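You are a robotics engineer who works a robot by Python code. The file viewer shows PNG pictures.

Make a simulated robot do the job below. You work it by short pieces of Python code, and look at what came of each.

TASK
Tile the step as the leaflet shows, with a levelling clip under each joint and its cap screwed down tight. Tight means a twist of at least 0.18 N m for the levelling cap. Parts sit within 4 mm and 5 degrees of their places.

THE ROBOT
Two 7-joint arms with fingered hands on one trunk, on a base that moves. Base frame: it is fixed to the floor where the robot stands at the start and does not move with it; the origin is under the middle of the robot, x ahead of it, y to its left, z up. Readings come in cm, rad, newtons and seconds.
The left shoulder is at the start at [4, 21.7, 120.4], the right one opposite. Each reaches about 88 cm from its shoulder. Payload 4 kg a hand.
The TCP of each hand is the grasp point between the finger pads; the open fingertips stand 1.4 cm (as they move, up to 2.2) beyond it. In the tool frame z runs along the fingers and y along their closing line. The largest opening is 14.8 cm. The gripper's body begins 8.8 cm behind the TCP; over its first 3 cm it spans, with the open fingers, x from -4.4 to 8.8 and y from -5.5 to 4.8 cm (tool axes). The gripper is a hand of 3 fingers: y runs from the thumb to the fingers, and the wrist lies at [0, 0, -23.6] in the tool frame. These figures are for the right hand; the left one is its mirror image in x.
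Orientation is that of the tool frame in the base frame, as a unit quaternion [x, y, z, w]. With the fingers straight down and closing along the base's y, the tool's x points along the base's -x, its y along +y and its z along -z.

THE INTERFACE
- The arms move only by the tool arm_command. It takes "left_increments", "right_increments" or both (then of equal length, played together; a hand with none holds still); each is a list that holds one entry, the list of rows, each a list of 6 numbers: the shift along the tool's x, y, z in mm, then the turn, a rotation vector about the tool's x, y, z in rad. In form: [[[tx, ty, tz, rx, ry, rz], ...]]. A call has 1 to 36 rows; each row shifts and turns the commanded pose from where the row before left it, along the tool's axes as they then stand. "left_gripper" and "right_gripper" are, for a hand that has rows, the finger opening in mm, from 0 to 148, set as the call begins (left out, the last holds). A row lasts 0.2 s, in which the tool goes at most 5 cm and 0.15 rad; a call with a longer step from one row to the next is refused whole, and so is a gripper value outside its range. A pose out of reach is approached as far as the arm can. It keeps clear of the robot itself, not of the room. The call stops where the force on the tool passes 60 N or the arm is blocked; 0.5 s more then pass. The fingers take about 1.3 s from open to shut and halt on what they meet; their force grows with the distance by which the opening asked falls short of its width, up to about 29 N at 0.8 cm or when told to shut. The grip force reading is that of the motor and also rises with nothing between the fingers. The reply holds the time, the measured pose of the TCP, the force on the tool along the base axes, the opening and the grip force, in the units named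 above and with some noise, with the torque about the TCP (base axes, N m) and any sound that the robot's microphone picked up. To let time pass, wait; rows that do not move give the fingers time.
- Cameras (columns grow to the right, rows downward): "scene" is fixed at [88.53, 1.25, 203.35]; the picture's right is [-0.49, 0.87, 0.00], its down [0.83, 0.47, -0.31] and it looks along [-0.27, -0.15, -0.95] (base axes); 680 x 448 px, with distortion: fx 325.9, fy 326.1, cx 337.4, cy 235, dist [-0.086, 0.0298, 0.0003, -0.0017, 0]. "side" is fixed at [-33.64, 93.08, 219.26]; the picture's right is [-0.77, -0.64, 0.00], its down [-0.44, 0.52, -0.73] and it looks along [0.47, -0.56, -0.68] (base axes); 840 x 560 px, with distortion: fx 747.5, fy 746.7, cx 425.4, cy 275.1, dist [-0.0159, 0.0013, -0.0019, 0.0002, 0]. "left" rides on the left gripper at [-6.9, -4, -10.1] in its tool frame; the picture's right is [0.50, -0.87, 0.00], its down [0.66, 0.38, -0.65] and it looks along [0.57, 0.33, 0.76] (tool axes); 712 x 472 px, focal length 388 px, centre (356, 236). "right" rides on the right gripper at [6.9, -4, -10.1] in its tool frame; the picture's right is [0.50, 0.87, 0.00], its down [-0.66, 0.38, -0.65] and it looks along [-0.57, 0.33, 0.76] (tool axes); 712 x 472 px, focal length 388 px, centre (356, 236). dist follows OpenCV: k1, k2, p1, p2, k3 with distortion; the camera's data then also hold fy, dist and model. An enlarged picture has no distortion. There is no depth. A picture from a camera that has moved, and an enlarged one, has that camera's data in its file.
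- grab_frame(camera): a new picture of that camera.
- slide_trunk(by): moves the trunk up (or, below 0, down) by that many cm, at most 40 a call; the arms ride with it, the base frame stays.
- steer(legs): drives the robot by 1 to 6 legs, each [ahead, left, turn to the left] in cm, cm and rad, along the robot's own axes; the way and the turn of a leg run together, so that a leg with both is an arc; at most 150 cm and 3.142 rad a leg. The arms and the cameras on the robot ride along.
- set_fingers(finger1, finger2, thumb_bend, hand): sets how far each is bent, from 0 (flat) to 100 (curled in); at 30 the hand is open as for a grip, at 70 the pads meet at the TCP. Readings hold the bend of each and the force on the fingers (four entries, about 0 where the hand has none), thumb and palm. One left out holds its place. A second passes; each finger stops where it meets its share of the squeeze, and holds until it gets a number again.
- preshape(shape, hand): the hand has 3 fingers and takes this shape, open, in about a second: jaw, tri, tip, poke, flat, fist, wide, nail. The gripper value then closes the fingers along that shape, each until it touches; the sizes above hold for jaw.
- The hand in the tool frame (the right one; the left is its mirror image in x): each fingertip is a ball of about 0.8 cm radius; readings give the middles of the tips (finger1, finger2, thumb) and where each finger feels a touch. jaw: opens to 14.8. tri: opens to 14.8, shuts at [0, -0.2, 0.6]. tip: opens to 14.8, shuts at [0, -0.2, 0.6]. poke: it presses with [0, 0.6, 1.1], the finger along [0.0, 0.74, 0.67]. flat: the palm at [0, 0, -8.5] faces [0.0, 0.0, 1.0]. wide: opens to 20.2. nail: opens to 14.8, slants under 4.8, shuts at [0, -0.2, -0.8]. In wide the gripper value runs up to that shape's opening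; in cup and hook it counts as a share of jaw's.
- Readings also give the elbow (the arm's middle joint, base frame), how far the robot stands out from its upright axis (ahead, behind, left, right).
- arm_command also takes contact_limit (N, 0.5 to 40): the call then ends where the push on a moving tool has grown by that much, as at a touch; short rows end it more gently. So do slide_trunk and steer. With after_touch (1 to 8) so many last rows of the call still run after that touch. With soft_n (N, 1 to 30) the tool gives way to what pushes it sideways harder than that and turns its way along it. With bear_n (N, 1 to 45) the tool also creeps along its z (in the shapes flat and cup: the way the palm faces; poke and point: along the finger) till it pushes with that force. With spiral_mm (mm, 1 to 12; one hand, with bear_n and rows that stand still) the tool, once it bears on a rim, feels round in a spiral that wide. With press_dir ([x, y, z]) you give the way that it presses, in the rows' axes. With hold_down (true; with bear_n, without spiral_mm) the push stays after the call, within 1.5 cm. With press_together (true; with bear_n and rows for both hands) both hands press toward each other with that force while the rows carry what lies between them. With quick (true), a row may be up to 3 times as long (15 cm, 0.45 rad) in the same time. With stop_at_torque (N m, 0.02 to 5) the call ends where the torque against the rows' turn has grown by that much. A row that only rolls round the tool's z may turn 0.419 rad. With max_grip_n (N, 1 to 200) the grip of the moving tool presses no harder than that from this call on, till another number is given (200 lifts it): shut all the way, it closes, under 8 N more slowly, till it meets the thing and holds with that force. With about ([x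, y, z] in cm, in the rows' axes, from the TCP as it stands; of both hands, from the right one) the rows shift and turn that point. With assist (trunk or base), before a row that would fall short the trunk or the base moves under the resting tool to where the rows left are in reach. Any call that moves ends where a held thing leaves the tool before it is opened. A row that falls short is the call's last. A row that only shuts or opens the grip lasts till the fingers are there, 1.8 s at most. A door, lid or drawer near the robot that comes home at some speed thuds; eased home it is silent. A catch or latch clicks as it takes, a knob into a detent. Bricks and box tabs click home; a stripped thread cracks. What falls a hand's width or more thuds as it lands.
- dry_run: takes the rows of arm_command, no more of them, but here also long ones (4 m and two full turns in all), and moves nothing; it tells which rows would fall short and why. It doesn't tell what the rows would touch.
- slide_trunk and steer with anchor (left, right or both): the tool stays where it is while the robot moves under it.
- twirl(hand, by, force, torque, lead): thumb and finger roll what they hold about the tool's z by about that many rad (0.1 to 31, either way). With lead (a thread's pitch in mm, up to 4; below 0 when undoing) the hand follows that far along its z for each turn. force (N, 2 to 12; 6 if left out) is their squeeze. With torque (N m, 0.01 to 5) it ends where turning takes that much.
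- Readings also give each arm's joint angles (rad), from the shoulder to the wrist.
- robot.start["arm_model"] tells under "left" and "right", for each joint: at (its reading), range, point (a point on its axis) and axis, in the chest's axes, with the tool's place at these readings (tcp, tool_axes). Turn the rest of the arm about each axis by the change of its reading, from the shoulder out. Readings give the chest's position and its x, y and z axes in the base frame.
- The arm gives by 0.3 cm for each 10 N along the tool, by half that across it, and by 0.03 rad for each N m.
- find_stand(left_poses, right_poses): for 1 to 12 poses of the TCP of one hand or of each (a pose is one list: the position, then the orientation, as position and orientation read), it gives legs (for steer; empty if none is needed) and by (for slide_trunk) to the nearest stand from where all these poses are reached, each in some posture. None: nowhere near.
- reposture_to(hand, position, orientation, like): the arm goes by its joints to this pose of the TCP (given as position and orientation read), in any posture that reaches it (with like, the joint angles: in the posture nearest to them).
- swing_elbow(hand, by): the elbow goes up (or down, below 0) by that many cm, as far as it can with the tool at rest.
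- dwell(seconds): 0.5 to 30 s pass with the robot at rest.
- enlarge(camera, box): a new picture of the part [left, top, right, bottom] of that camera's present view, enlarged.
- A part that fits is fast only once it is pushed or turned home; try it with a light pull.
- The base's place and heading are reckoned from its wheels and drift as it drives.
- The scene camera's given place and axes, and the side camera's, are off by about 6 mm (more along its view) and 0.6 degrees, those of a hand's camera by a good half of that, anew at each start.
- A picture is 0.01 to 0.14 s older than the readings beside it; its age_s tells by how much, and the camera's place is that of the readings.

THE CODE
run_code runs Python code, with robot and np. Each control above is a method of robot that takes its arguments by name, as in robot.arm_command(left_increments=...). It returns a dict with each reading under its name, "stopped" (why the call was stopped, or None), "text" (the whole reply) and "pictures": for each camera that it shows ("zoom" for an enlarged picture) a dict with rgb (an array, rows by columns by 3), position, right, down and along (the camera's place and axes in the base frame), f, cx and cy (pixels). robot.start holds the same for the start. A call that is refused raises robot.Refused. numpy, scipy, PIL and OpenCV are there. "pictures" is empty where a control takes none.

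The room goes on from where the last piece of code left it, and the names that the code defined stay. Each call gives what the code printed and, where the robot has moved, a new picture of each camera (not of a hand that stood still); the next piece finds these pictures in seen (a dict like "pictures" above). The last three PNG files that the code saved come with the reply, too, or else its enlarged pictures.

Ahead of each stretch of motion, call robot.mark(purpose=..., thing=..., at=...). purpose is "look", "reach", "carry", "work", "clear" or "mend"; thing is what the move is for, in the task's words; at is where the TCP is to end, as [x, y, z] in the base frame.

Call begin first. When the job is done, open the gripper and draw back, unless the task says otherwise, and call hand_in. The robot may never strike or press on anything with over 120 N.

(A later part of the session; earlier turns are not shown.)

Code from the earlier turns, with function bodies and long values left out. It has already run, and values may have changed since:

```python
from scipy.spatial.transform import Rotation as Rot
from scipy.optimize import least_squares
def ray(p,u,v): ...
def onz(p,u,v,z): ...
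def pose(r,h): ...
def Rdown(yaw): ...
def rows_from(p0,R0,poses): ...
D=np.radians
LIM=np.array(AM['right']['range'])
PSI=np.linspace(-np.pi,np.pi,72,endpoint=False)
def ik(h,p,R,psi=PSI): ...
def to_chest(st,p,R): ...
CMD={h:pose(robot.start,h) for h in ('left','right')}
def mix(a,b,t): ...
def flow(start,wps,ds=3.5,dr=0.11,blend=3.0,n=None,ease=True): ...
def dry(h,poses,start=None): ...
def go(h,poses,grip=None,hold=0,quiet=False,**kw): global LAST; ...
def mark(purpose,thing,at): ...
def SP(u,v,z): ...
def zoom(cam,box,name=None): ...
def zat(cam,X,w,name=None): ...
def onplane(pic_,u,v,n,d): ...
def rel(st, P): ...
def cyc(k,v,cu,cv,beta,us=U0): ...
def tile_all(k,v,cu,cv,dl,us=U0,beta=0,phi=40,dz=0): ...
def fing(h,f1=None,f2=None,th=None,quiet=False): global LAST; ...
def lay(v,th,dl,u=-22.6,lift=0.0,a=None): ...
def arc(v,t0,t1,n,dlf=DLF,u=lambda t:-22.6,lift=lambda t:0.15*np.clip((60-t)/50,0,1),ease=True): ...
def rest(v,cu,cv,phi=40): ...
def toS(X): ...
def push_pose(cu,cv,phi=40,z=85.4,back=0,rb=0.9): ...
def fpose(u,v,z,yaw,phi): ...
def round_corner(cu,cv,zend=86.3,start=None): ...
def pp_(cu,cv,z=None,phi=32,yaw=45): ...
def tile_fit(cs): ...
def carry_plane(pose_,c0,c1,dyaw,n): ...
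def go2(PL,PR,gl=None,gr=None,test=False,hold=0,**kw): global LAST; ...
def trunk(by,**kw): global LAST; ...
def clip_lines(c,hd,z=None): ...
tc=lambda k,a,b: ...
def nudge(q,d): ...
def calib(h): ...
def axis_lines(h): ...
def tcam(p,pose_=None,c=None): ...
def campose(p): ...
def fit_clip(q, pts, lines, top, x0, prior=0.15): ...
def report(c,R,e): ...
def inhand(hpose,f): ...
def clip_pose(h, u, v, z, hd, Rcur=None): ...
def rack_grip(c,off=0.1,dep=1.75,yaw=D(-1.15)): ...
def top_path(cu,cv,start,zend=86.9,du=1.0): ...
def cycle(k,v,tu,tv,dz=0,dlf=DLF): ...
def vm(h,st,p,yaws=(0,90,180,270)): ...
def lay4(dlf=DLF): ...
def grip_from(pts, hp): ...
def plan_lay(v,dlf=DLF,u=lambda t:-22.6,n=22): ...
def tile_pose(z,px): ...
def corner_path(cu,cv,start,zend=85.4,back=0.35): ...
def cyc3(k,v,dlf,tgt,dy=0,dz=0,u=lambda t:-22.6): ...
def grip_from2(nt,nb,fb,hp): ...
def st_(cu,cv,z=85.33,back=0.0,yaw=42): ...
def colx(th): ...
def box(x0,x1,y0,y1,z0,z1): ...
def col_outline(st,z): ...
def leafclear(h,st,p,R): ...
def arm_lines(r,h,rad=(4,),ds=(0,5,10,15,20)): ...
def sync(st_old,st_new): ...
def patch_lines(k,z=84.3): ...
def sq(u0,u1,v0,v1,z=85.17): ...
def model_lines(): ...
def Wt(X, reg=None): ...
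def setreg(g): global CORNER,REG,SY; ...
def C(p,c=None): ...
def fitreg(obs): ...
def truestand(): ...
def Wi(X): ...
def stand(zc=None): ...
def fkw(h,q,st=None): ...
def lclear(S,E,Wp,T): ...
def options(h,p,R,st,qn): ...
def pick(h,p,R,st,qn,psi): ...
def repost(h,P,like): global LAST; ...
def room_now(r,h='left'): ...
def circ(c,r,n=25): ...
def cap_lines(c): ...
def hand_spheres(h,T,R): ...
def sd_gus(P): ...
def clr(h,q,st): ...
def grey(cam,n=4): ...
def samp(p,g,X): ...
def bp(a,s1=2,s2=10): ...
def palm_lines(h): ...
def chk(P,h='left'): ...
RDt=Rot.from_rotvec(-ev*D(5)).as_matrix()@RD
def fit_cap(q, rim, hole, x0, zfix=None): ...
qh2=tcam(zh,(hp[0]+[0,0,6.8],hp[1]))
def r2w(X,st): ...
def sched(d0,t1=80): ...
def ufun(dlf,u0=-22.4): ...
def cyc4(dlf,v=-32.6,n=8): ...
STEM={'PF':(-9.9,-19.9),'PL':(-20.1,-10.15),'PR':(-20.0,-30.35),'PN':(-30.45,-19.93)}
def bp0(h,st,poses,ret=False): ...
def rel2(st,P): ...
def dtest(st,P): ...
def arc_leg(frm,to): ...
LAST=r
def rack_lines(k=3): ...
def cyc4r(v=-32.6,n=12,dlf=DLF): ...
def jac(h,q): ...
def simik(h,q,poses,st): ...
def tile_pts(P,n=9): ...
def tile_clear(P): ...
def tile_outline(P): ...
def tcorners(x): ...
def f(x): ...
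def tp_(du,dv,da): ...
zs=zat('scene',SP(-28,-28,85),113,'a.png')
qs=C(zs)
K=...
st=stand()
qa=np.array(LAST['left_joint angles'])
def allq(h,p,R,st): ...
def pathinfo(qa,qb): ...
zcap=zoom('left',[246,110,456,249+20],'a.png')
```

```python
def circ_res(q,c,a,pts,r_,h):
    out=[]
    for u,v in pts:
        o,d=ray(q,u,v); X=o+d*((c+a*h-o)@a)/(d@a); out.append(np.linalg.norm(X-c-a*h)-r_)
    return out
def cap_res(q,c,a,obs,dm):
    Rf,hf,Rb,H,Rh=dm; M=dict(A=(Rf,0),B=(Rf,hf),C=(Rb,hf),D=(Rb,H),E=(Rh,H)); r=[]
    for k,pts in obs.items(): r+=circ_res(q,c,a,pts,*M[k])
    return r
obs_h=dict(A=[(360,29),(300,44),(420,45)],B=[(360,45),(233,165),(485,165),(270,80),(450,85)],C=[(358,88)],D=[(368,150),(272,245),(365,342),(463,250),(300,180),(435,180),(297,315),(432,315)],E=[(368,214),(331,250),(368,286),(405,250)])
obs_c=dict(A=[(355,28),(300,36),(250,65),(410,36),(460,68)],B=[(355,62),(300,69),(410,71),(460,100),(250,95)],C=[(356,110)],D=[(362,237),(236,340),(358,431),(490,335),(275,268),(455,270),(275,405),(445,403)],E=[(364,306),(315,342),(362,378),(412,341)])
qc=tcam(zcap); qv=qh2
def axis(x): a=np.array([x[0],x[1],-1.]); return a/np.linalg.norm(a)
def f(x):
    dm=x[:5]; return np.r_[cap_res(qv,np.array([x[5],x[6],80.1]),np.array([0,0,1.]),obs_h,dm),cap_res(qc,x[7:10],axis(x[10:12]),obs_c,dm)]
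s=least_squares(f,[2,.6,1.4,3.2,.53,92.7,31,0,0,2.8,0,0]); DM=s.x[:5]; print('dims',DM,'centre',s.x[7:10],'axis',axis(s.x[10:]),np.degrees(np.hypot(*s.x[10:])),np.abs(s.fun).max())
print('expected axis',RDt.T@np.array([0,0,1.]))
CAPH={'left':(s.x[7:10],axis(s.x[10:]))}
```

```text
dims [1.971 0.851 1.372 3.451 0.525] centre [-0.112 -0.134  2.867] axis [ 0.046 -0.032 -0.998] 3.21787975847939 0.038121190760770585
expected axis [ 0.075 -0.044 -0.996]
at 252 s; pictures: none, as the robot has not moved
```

```python
p,R=CMD['right']
P1=[(p+[-.45,-.45,.3],R),(p+[-.9,-.9,2.0],R),(p+[-1.0,-2.0,4.8],R)]
wait=(np.array([44.,-54.,99.]),Rdown(D(-140)))
P2=flow(P1[-1],[wait],ds=3.6,dr=0.12); print(dry('right',P1+P2))
mark('clear','last tile',wait[0]); r=go('right',P1+P2)
zs=zat('scene',SP(-20,-20,85),150,'a.png')
mid=(np.array([48.,-1.,100.]),Rdown(D(258))); st=stand()
qb=pick('left',*mid,st,np.array([1.8,.5,-2,2,-2,1.4,2.6]),115)[1]; print(qb.round(2),pathinfo(np.array(LAST['left_joint angles']),qb)[:3])
mark('carry','levelling cap',SP(*STEM['PL'],90))
try: r=repost('left',mid,qb)
except robot.Refused as e: print('refused',e)
```

```text
every row is in reach
right t 255.4 stop: None 
 pos [ 43.91 -53.68  99.02] err [-0.09  0.32  0.02] rot err deg [ 0.374 -0.554 -0.567] 
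 F [0.5, 0.4, -0.2] M [0.05, -0.01, -0.01] gap 14.62 grip 0.0 ff [0.0, 0.0, 0.1, 0.1, 0.1, 0.1] 
 tips [[7.1, 4.15, 0.68], [-7.1, 4.12, 0.63], [-0.04, -8.17, 0.52]] q [0.963, 1.136, -0.894, 1.796, -2.522, 2.135, -1.019] elbow [16.89, -62.05, 118.72] chest [6.09, -5.95, 127.25]
  left_touch : [[-1.17, 0.59, 0.65], [1.17, 0.64, 0.61], [-0.03, -1.33, 0.54]]
  right joints allow a turn about the tool's z of : [4.189, -2.094]
[ 1.86  0.48 -2.08  2.08 -1.89  1.33  2.66] (np.float64(14.2), np.float64(4.6), 37)
refused it found no way there; nothing moved
at 255 s; pictures: scene, right, side, a.png
```

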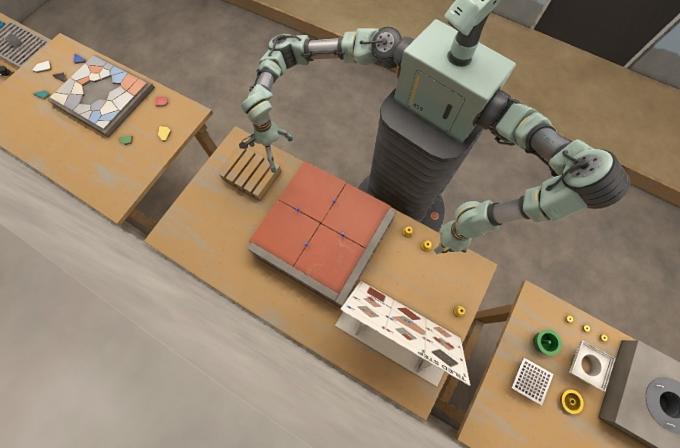

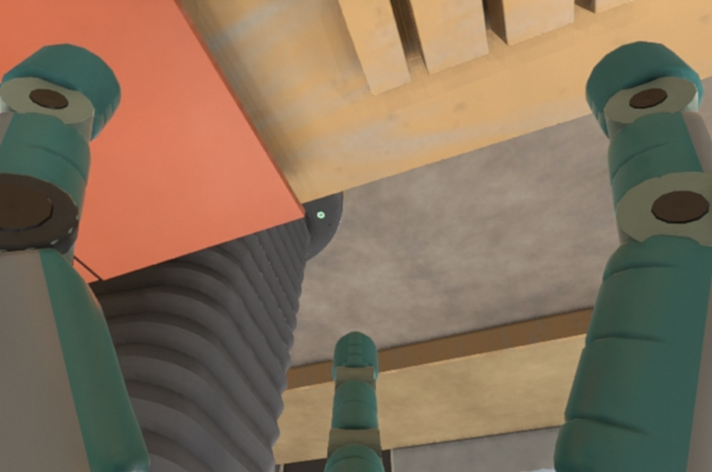

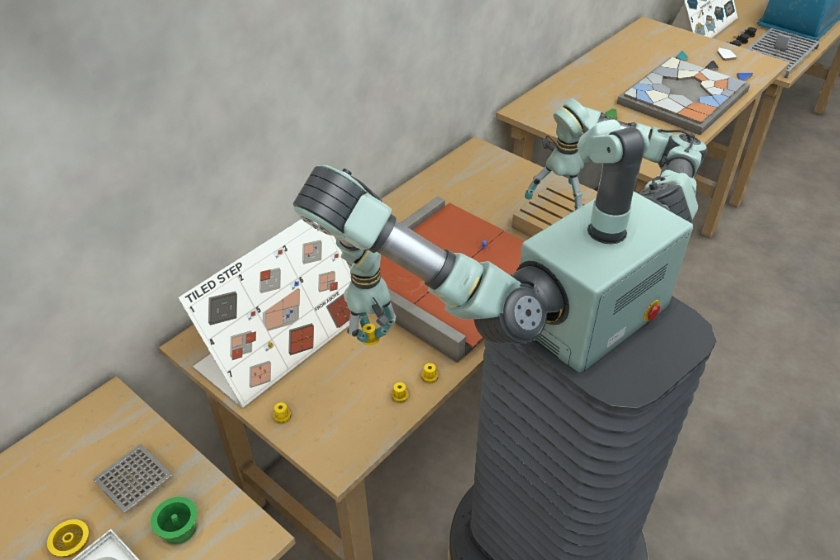

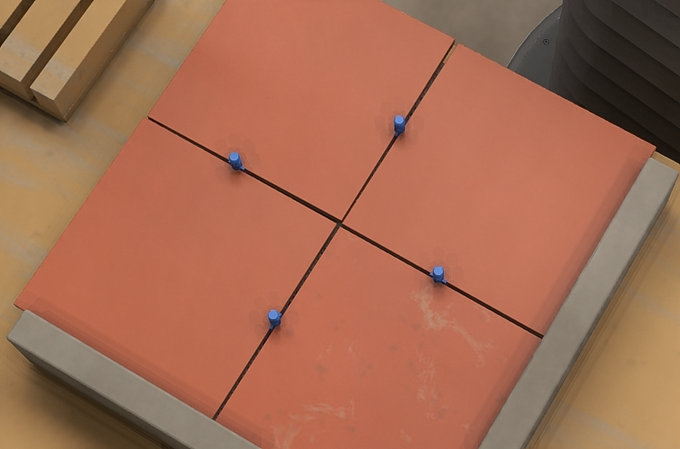

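```python
qa=np.array(LAST['left_joint angles']); c_=[]
for x in (44,48):
    for y in (-1,3,7,11,15):
        for zz in (96,99):
            for psi in (75,90,100):
                qb=pick('left',np.array([x,y,zz],float),Rdown(D(268)),st,np.array([1.6,.7,-1.7,2,-2.2,1.7,2.5]),psi); 
                if qb[3]<0.1: continue
                dev,sink,tl,Ts=pathinfo(qa,qb[1]); c_.append((x,y,zz,psi,float(dev),float(sink),tl,qb[1]))
ok=[c for c in c_ if c[4]<18.5 and c[5]<3.6]
for c in sorted(ok,key=lambda c:(c[1],c[6]))[:25]: print(c[:7])
```

```text
(44, -1, 96, 100, 14.5, 3.4, 28)
(44, 3, 96, 90, 15.8, 3.4, 19)
(44, 3, 96, 100, 15.1, 3.0, 25)
(44, 7, 96, 75, 17.3, 3.2, 9)
(44, 7, 96, 90, 16.4, 2.9, 16)
(48, 7, 96, 90, 17.1, 3.4, 16)
(48, 7, 96, 100, 16.7, 3.3, 21)
(44, 7, 96, 100, 15.9, 2.7, 22)
(44, 7, 99, 100, 15.3, 3.4, 23)
(44, 11, 96, 75, 17.7, 2.2, 6)
(44, 11, 99, 75, 17.1, 3.0, 7)
(48, 11, 99, 75, 17.9, 3.5, 7)
(48, 11, 96, 75, 18.4, 2.6, 8)
(44, 11, 96, 90, 17.0, 2.2, 13)
(48, 11, 96, 90, 17.7, 2.7, 13)
(44, 11, 99, 90, 16.5, 3.0, 14)
(44, 11, 96, 100, 16.8, 2.4, 18)
(48, 11, 96, 100, 17.5, 2.9, 18)
(44, 11, 99, 100, 16.3, 3.1, 20)
(44, 15, 96, 75, 18.0, 1.3, 7)
(44, 15, 99, 75, 17.6, 2.0, 7)
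(44, 15, 96, 90, 18.0, 1.6, 9)
(44, 15, 99, 90, 17.4, 2.3, 11)
(48, 15, 99, 90, 18.2, 2.9, 12)
(44, 15, 96, 100, 17.8, 1.9, 15)
at 255 s; pictures: none, as the robot has not moved
```

```python
mark('carry','levelling cap',SP(*STEM['PL'],90))
for key in ((44,3,96,90),(44,7,96,90),(44,11,96,90),(44,11,96,75),(44,15,96,90),(44,15,96,75)):
    c=[c for c in c_ if c[:4]==key][0]
    try:
        r=repost('left',(np.array(key[:3],float),Rdown(D(268))),c[7]); print('done',key); break
    except robot.Refused as e: print('refused',key,e)
```

```text
left t 260.9 stop: None 
 pos [43.96  3.19 95.99] err [-0.04  0.19 -0.01] rot err deg [-0.115  0.002  0.167] 
 F [0.4, 0.2, 0.0] M [0.01, 0.02, 0.02] gap 2.4 grip 7.4 ff [6.2, 5.4, 0.0, 0.0, 7.5, 0.0] 
 tips [[-1.67, 0.86, 0.5], [1.66, 0.93, 0.61], [0.08, -1.86, 0.52]] q [1.36, 0.688, -1.604, 2.267, -2.403, 1.874, 2.677] elbow [45.49, 31.14, 121.1] chest [6.25, -5.96, 127.32]
  left_touch : [[-1.21, 0.54, 0.67], [1.23, 0.64, 0.61], [-0.04, -1.55, 0.57]]
done (44, 3, 96, 90)
at 261 s; pictures: scene, left, side
```

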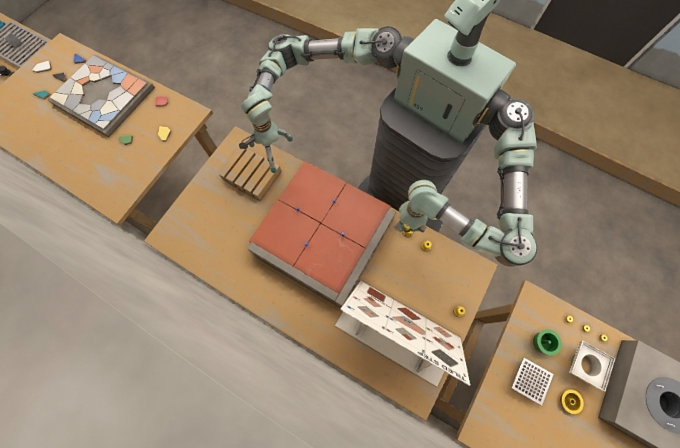

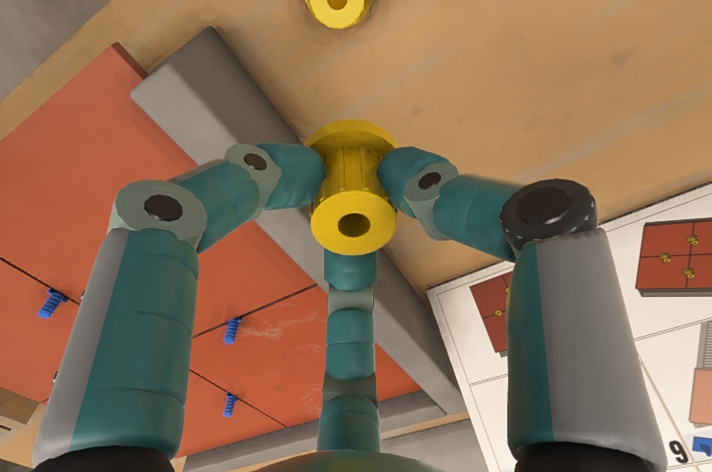

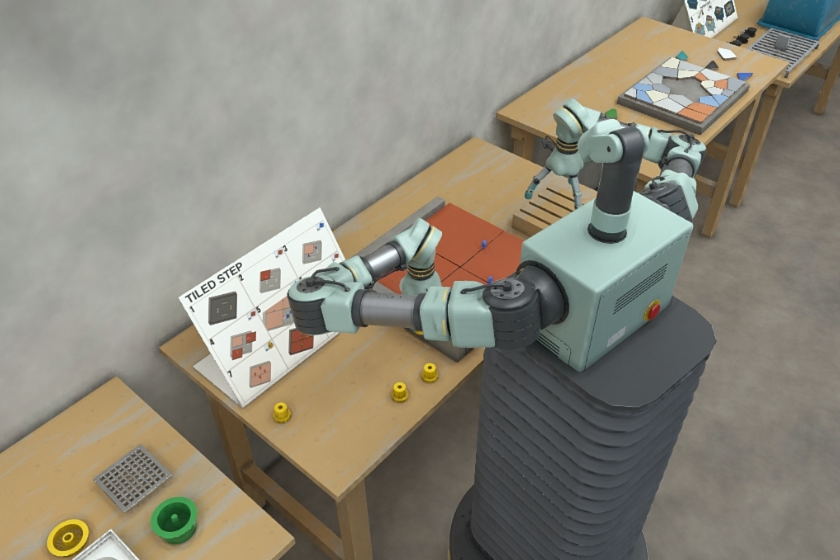

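```python
def cap_pose(h,X,yaw):
    c,a=CAPH[h]; R=Rdown(yaw); w=R@a; ax=np.cross(w,[0,0,1.]); R=Rot.from_rotvec(ax/max(np.linalg.norm(ax),1e-9)*np.arcsin(np.linalg.norm(ax))).as_matrix()@R
    return np.array(X)-R@c,R
YW=D(286); hv=cap_pose('left',SP(*STEM['PL'],92.6),YW)
P=flow(CMD['left'],[hv],ds=3.6,dr=0.12); print(dry('left',P))
mark('carry','levelling cap',hv[0]-[0,0,5.5]); r=go('left',P,hold=1)
zcap=zoom('left',[246,110,456,269],'a.png'); zst=zoom('left',[286,50,416,136],'b.png')
```

```text
every row is in reach
left t 263.3 stop: None 
 pos [ 55.74 -16.77  95.49] err [ 0.129 -0.053  0.026] rot err deg [ 0.123 -0.02   0.1  ] 
 F [0.2, 0.9, 0.2] M [0.02, 0.01, 0.01] gap 2.33 grip 8.6 ff [7.3, 7.0, 0.0, 0.1, 8.9, 0.1] 
 tips [[-1.67, 0.86, 0.5], [1.66, 0.93, 0.61], [0.08, -1.86, 0.52]] q [1.389, 0.089, -1.564, 1.408, -2.409, 1.913, 2.71] elbow [48.94, 9.7, 120.85] chest [6.25, -6.06, 127.36]
  left_touch : [[-1.15, 0.54, 0.6], [1.25, 0.62, 0.46], [-0.13, -1.4, 0.5]]
  left joints allow a turn about the tool's z of : [5.934, -0.524]
at 263 s; pictures: scene, left, side, a.png, b.png
```

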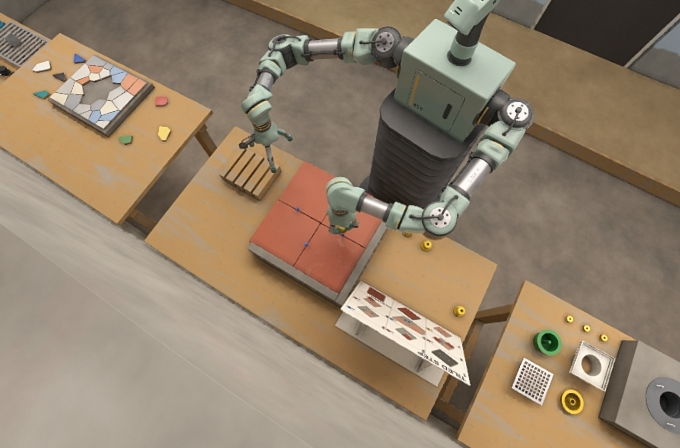

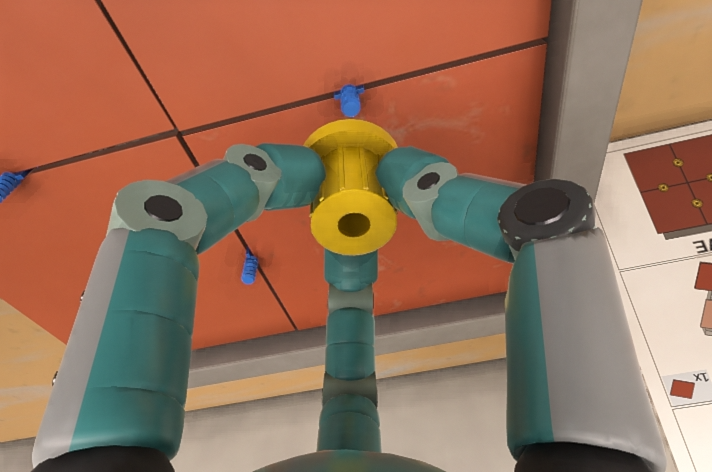

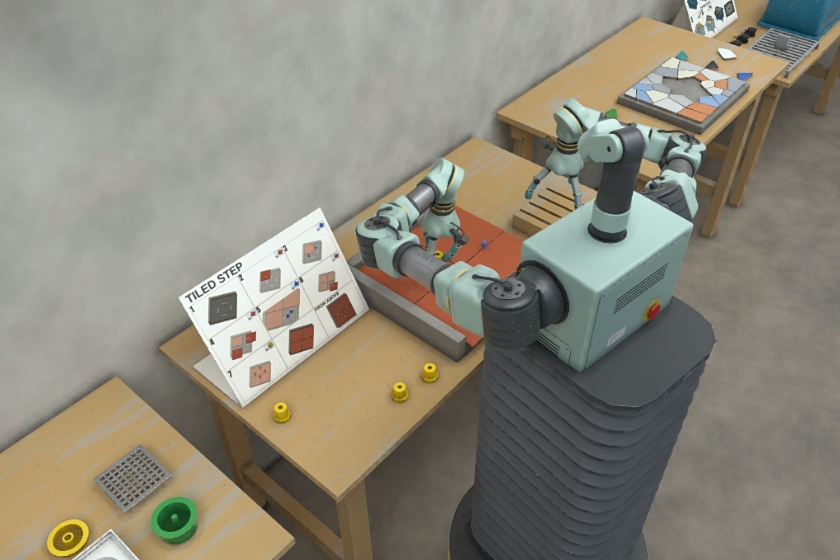

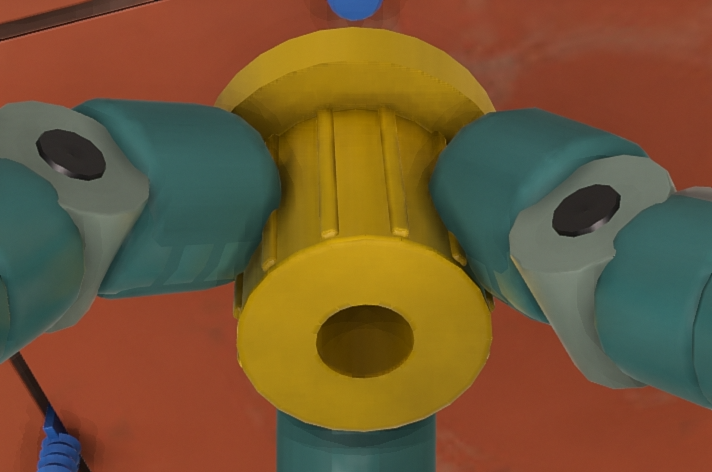

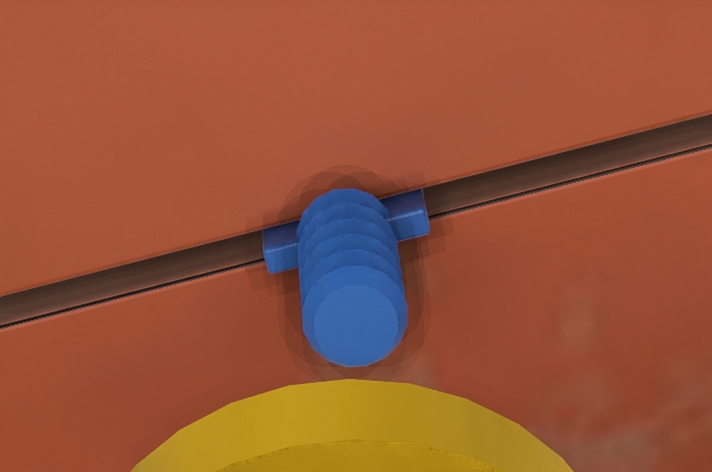

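```python
hp=CMD['left']; q=tcam(zst,hp)
top=onz(q,355,325,87.3); print('stem top',top,toS(top))
print('joint edges',[toS(onz(q,u,v,85.17)).round(2) for u,v in ((0,295),(0,328),(712,111),(712,152))])
print('web top',[toS(onz(q,u,v,85.53)).round(2) for u,v in ((265,251),(269,274),(427,212),(429,234))])
print('stem r',np.linalg.norm(onz(q,302,315,87.15)-onz(q,408,315,87.15))/2,np.linalg.norm(onz(q,314,325,87.3)-onz(q,397,325,87.3))/2)
def fit_held(h,z,obs):
    qc=tcam(z); s=least_squares(lambda x:cap_res(qc,x[:3],axis(x[3:]),obs,DM),[0,0,2.8,0,0]); CAPH[h]=(s.x[:3],axis(s.x[3:])); print('cap',s.x[:3],axis(s.x[3:]),np.abs(s.fun).max()); return CAPH[h]
obs_c2={k:[(u+1.7,v-0.3) for u,v in pts] for k,pts in obs_c.items()}
c,a=fit_held('left',zcap,obs_c2); print('cap bottom',hp[0]+hp[1]@c,toS(hp[0]+hp[1]@c),'axis',hp[1]@a)
```

```text
stem top [ 55.689 -16.232  87.3  ] [-19.982  -9.886  87.3  ]
joint edges [array([-20.2 , -13.33,  85.17]), array([-19.88, -13.45,  85.17]), array([-20.22,  -6.27,  85.17]), array([-19.84,  -6.32,  85.17])]
web top [array([-20.12, -10.66,  85.53]), array([-19.89, -10.69,  85.53]), array([-20.1 ,  -9.08,  85.53]), array([-19.89,  -9.1 ,  85.53])]
stem r 0.47780927613680946 0.37232387686682955
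cap [-0.104 -0.154  2.87 ] [ 0.046 -0.031 -0.998] 0.03818297728991871
cap bottom [ 55.57  -16.473  92.599] [-20.098 -10.128  92.599] axis [-0.    -0.001  1.   ]
at 263 s; pictures: none, as the robot has not moved
```

```python
S0=np.r_[top[:2]+[-0.01,0.0],0]
cp=lambda zz,yaw=YW: cap_pose('left',S0+[0,0,zz],yaw)
mark('carry','levelling cap',cp(86.5)[0])
r=go('left',[cp(91.6),cp(89.6),cp(88.3),cp(87.8)],quiet=True)
r=go('left',[cp(z_) for z_ in (87.5,87.25,87.0,86.7,86.4,86.1,85.8)],contact_limit=3)
hm=pose(r,'left'); print('cap bottom',hm[0]+hm[1]@CAPH['left'][0])
za=zoom('left',[246,80,456,239],'a.png'); zb=zat('side',S0+[0,0,88],70,'b.png')
```

```text
left t 266.5 stop: stopped in row 7 (left hand): the force on the tool changed by as much as was asked; the commanded pose now lies on the row's line, as far along as the tool got 
 pos [ 55.74 -16.43  89.27] err [0.02  0.043 0.605] rot err deg [ 0.3   -0.123  0.214] 
 F [0.2, 0.0, 0.5] M [0.0, 0.02, 0.01] gap 2.32 grip 10.2 ff [8.3, 7.8, 0.0, 0.0, 10.4, 0.0] 
 tips [[-1.67, 0.86, 0.5], [1.66, 0.93, 0.61], [0.08, -1.86, 0.52]] q [1.281, 0.079, -1.592, 1.337, -2.457, 1.815, 2.716] elbow [47.75, 9.49, 116.59] chest [6.23, -6.06, 127.36]
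  left_touch : [[-1.22, 0.54, 0.56], [1.17, 0.58, 0.51], [-0.17, -1.46, 0.54]]
  left joints allow a turn about the tool's z of : [5.934, -0.524]
  stopped in row 7 (left hand) : the force on the tool changed by as much as was asked; the commanded pose now lies on the row's line, as far along as the tool got
cap bottom [ 55.705 -16.174  86.406]
at 266 s; pictures: scene, left, side, a.png, b.png
```

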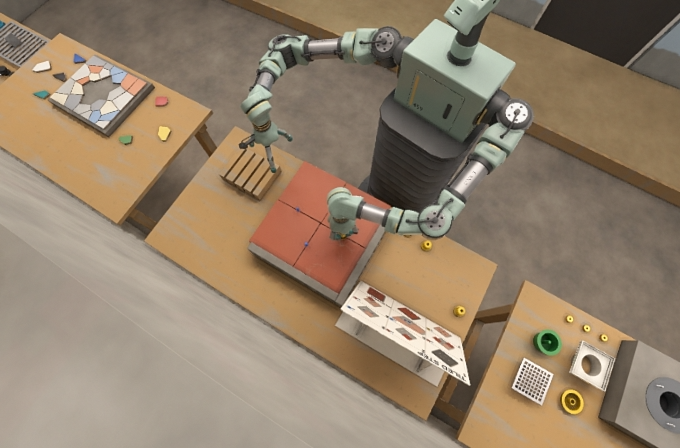

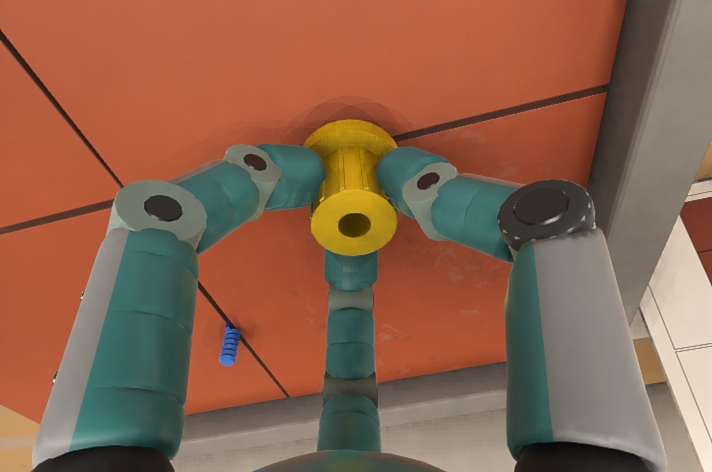

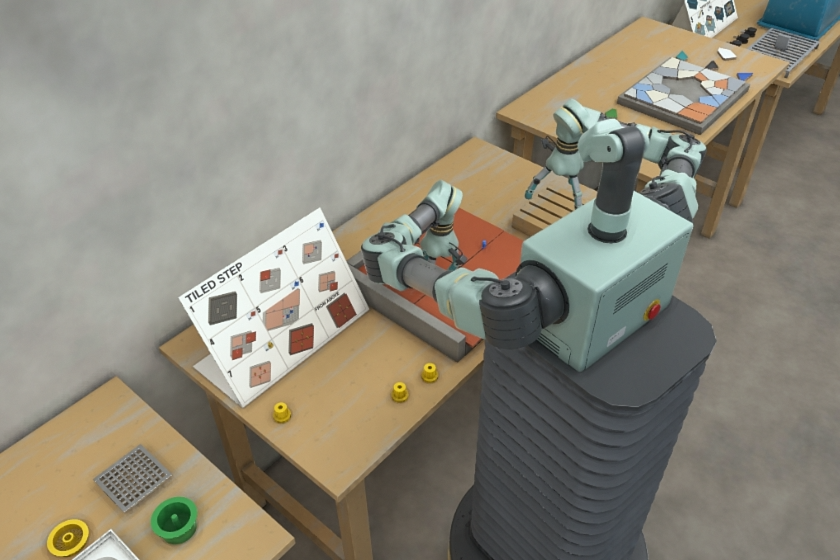

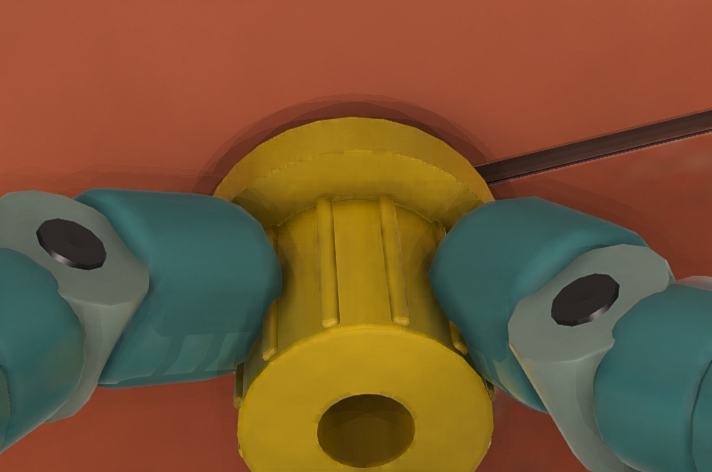

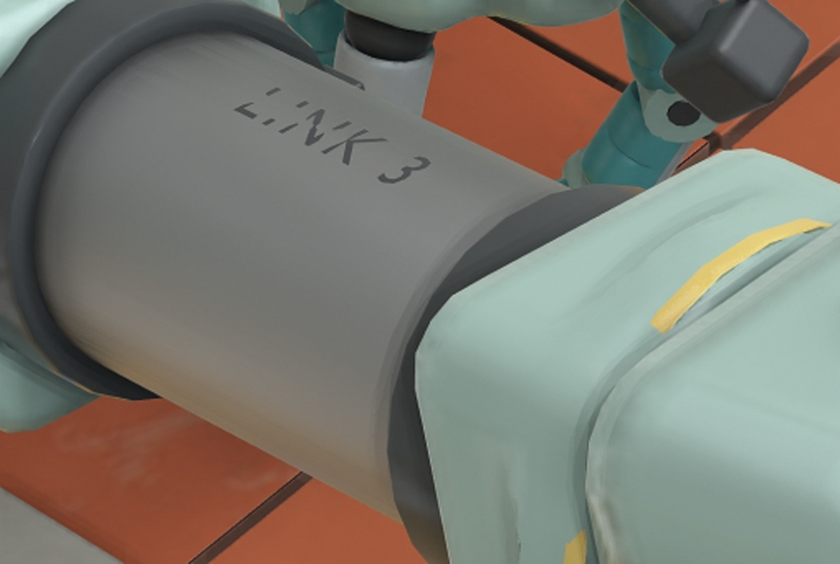

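```python
zc_=86.38; CMD['left']=cp(zc_)
P=[cp(zc_-0.05-0.3*0.145*i/(2*np.pi),YW-0.145*i) for i in range(1,14)]
mark('work','levelling cap',cp(85.2)[0]); r=go('left',P,bear_n=3,stop_at_torque=0.12)
hm=pose(r,'left'); print('cap bottom',hm[0]+hm[1]@CAPH['left'][0]); print(r['text'][:0])
za=zoom('left',[246,80,456,239+30],'a.png')
```

```text
left t 269.8 stop: None 
 pos [ 55.47 -16.29  89.2 ] err [ 0.033 -0.094  0.095] rot err deg [-0.093 -0.219 -0.1  ] 
 F [0.8, -1.2, 2.5] M [-0.05, -0.03, 0.07] gap 2.35 grip 9.7 ff [8.1, 8.2, 0.0, 0.0, 11.4, 0.0] 
 tips [[-1.67, 0.86, 0.5], [1.63, 0.85, 0.57], [0.08, -1.86, 0.52]] q [1.419, 0.129, -1.822, 1.424, -2.14, 1.461, 1.033] elbow [49.06, 11.17, 121.32] chest [6.24, -6.08, 127.36]
  left_touch : [[-1.16, 0.49, 0.55], [1.21, 0.52, 0.41], [-0.03, -1.37, 0.45]]
  left joints allow a turn about the tool's z of : [4.014, -2.443]
cap bottom [ 55.723 -16.331  86.336]
at 270 s; pictures: scene, left, side, a.png
```

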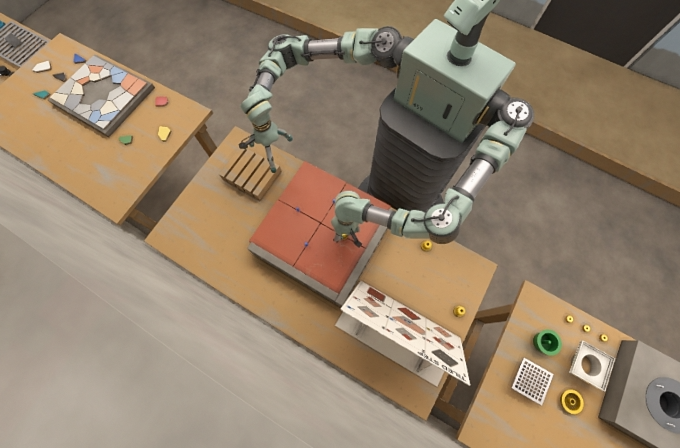

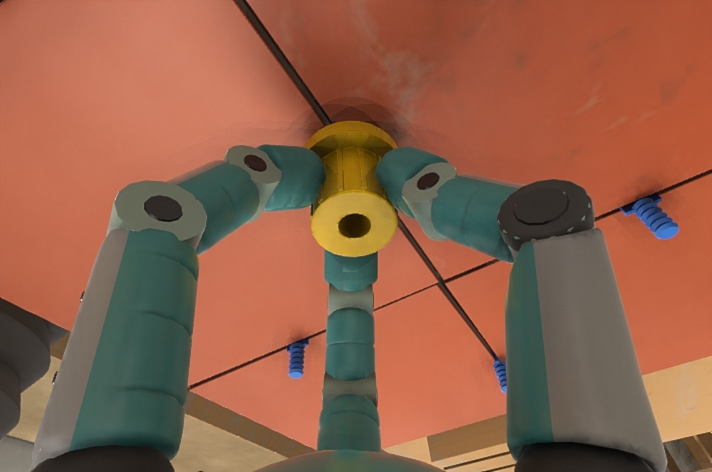

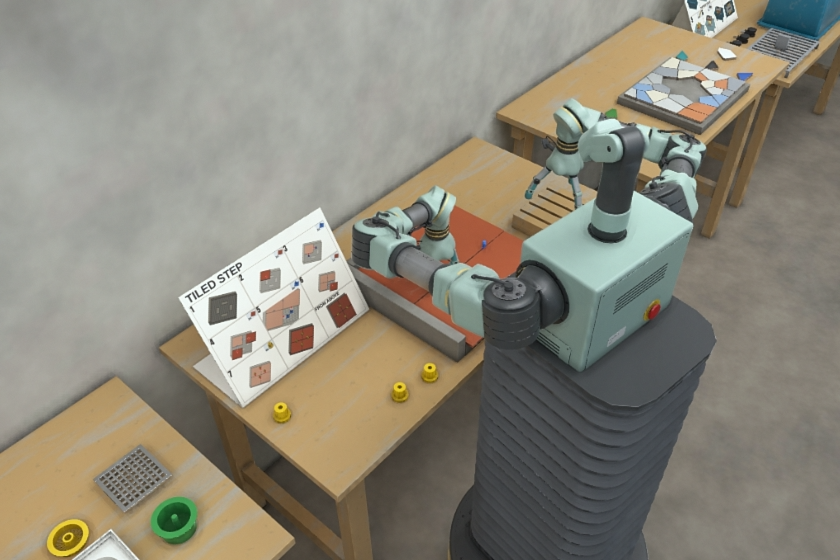

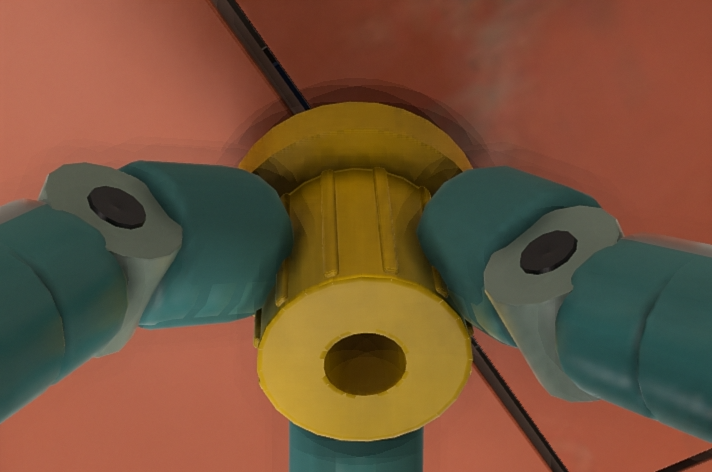

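```python
b=np.array([0.01,0.11,0]); S0=S0+Rdown(YW)@b; CAPH['left']=(CAPH['left'][0]+b,CAPH['left'][1])
y1=YW-0.145*13; zc_=86.28
CMD['left']=(CMD['left'][0],cp(zc_,y1)[1])
P=[cp(zc_-0.3*0.147*i/(2*np.pi),y1-0.147*i) for i in range(1,27)]
print((P[0][0]-CMD['left'][0]).round(2))
r=go('left',P,bear_n=3,stop_at_torque=0.08)
hm=pose(r,'left'); print('cap bottom',hm[0]+hm[1]@CAPH['left'][0],S0)
za=zoom('left',[246,80,456,239+30],'a.png')
```

```text
[ 0.13  0.02 -0.06]
left t 275.6 stop: None 
 pos [ 55.74 -16.39  89.12] err [-0.055  0.061  0.154] rot err deg [ 0.007 -0.186  0.012] 
 F [1.0, 0.2, 2.6] M [0.01, -0.03, 0.01] gap 2.36 grip 9.5 ff [8.8, 8.2, 0.1, 0.0, 10.3, 0.0] 
 tips [[-1.67, 0.86, 0.5], [1.61, 0.93, 0.54], [0.08, -1.86, 0.52]] q [1.59, -0.026, -2.14, 1.299, -1.758, 1.274, -2.782] elbow [48.72, 5.86, 126.46] chest [6.23, -6.08, 127.36]
  left_touch : [[-1.13, 0.43, 0.6], [1.25, 0.51, 0.65], [-0.03, -1.38, 0.48]]
  left joints allow a turn about the tool's z of : [0.175, -6.283]
cap bottom [ 55.674 -16.274  86.252] [ 55.719 -16.335   0.   ]
at 276 s; pictures: scene, left, side, a.png
```

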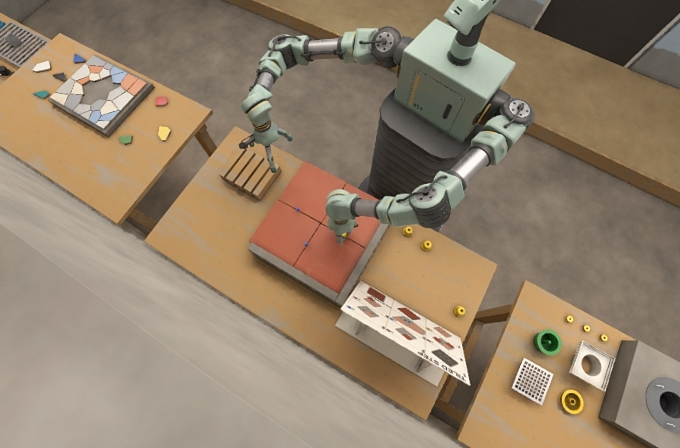

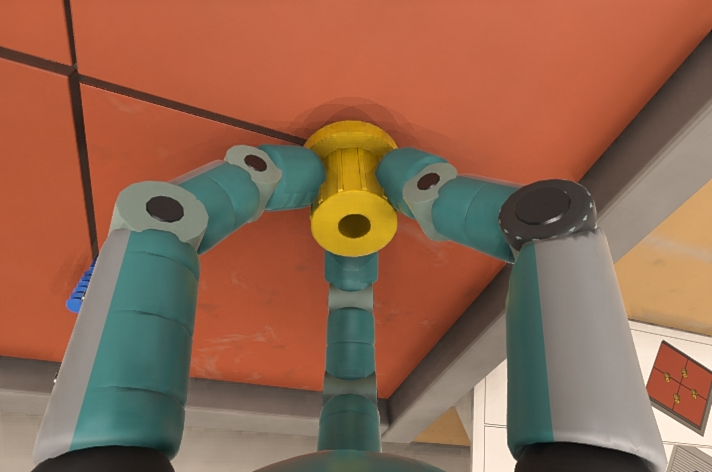

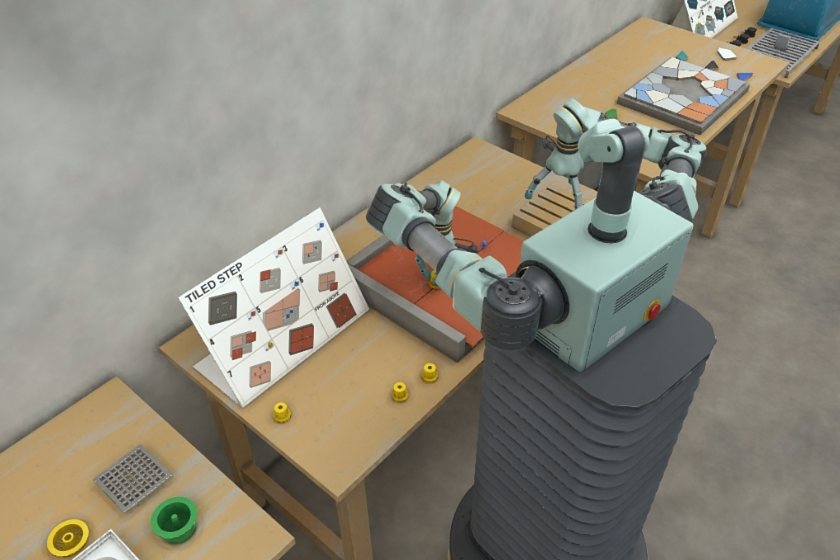

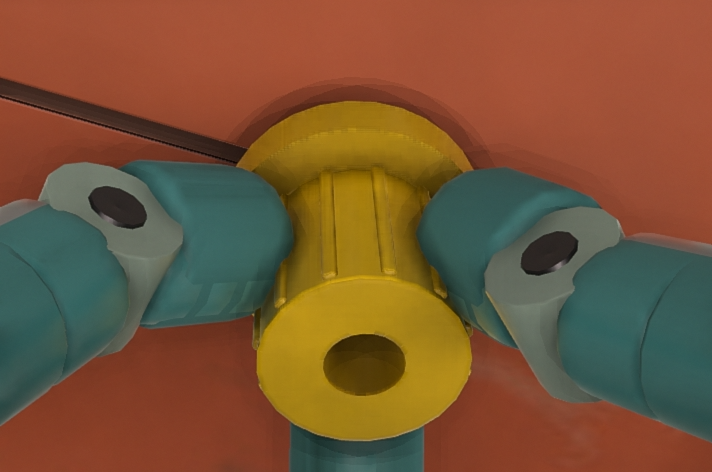

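```python
def yaw_of(R): return np.arctan2(R[1,1],R[0,1])
def call(h,rows,grip=None,**kw):
    global LAST
    a={h+'_increments':[rows]}
    if grip is not None: a[h+'_gripper']=float(grip)
    r=robot.arm_command(**a,**kw); LAST=r; return r
def brief(r,h,tag=''):
    T=np.array(r[h+'_fingertips'])[:,:2]; A_=2*(T[1:]-T[0]); cc=np.linalg.solve(A_,(T[1:]**2).sum(1)-(T[0]**2).sum())
    print(tag,'t',r['t'],'pos',r[h+'_position'],'q7',r[h+'_joint angles'][6],'F',r[h+'_wrist_force'],'M',r[h+'_moment'],'ff',[r[h+'_finger forces'][i] for i in(0,1,4)],'ctr',cc.round(2),'|',r['stopped'],[ (k,r[k]) for k in r if 'sound' in k.lower() or 'heard' in k.lower()])
def split(a,mx=0.41):
    w=[0.5]+[1]*max(0,int(np.ceil(abs(a)/mx-1.0)))+[0.5]; return [a*x/sum(w) for x in w]
def unwind(h,xy,z,to=2.85):
    p,R=CMD[h]; tgt=(np.r_[xy[:2],z],Rdown(yaw_of(R))); rows=rows_from(p,R,[mix((p,R),tgt,0.3),tgt])
    a=to-LAST[h+'_joint angles'][6]
    rows+=[[0,0,0,0,0,-x] for x in split(a)]
    r=call(h,rows,grip=35); CMD[h]=(tgt[0],Rdown(yaw_of(R)+a)); brief(r,h,'unwound'); return r
def screw(h,a,pitch=2.0,tq=0.08,grip_n=10,mx=0.41,bear=2.5):
    p,R=CMD[h]; q70=LAST[h+'_joint angles'][6]
    rows=[[0]*6]+[[0,0,pitch*x/(2*np.pi),0,0,x] for x in split(a,mx)]
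    r=call(h,rows,grip=0,max_grip_n=grip_n,bear_n=bear,stop_at_torque=tq); done=q70-r[h+'_joint angles'][6]
    CMD[h]=(np.r_[p[:2],r[h+'_position'][2]],Rdown(yaw_of(R)-(done if r['stopped'] else a))); brief(r,h,'turned %.2f'%done); return r
yl=y1-0.147*26; CMD['left']=cp(86.22,yl)
mark('work','levelling cap',S0+[0,0,88.1])
r=unwind('left',S0,89.05); za=zoom('left',[246,80,456,269],'a.png')
r=screw('left',5.7); zb=zoom('left',[246,80,456,269],'b.png')
```

```text
unwound t 279.5 pos [55.72, -16.24, 88.89] q7 2.618 F [0.3, 0.9, -0.2] M [0.04, 0.01, 0.02] ff [0.0, 0.0, 0.0] ctr [-0.01  0.02] | None []
turned 5.45 t 285.2 pos [55.74, -16.25, 88.4] q7 -2.834 F [1.2, 0.5, 0.8] M [0.02, 0.0, 0.02] ff [7.1, 6.9, 6.3] ctr [-0.05  0.01] | None []
at 285 s; pictures: scene, left, side, a.png, b.png
```

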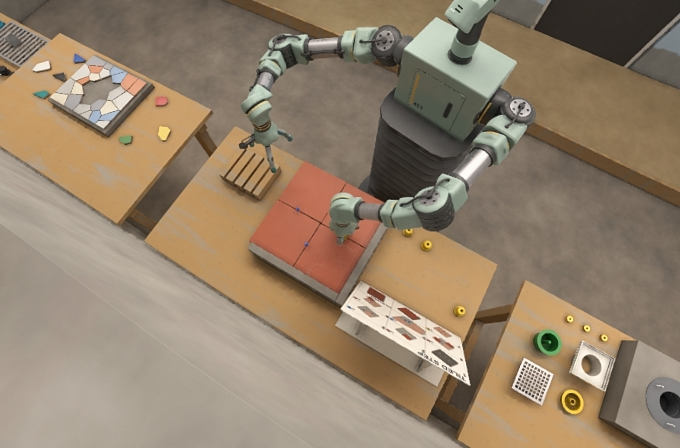

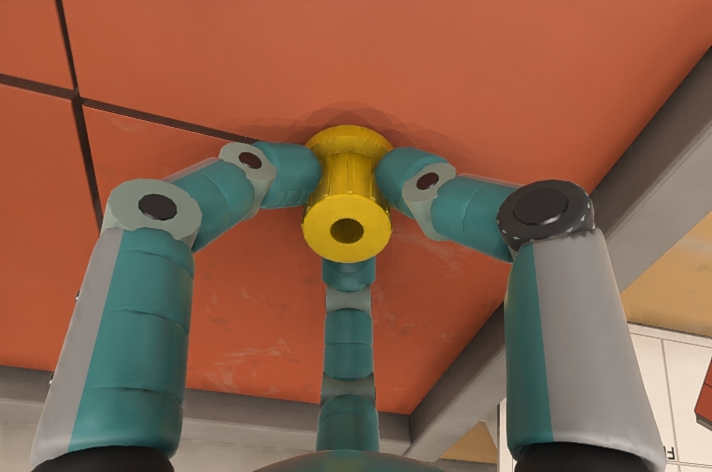

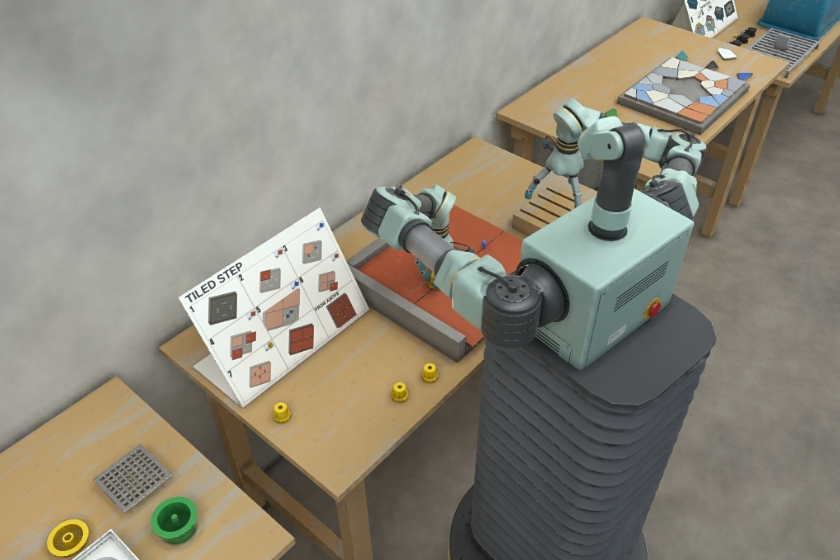

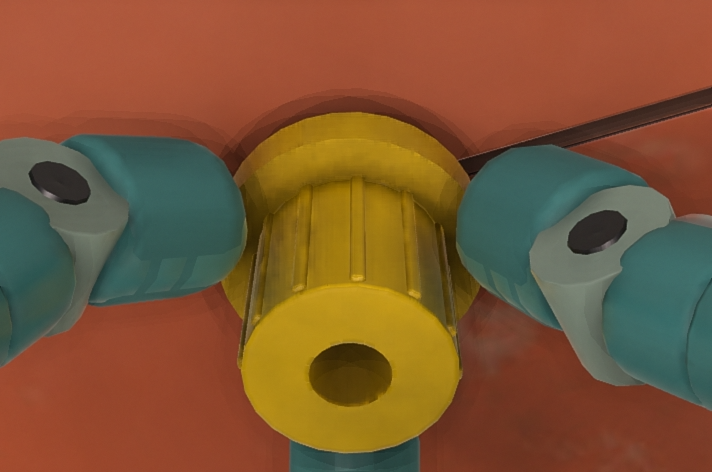

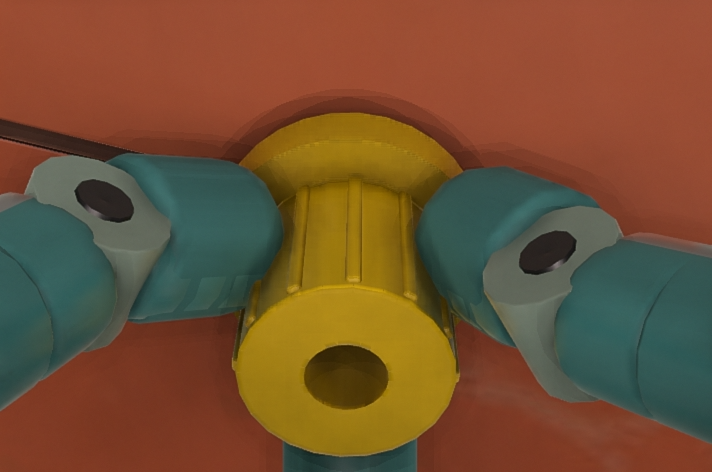

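```python
r=unwind('left',S0,88.55,to=3.0); za=zoom('left',[246,80,456,269],'a.png')
r=screw('left',5.6,pitch=4.5,tq=0.08,grip_n=8,mx=0.36,bear=2); zb=zoom('left',[246,80,456,269],'b.png'); print(r['text'][:0],[k for k in r if k not in robot.start])
```

```text
unwound t 290.0 pos [55.73, -16.13, 88.53] q7 2.77 F [0.5, 0.3, -0.1] M [0.02, 0.01, -0.02] ff [0.0, 0.0, 0.1] ctr [0.03 0.01] | None []
turned 5.37 t 295.8 pos [55.69, -16.24, 88.11] q7 -2.597 F [-1.4, 0.3, 2.0] M [0.01, -0.01, 0.01] ff [6.5, 7.2, 7.5] ctr [-0.04  0.03] | None []
 ['left_touch', "left joints allow a turn about the tool's z of"]
at 296 s; pictures: scene, left, side, a.png, b.png
```

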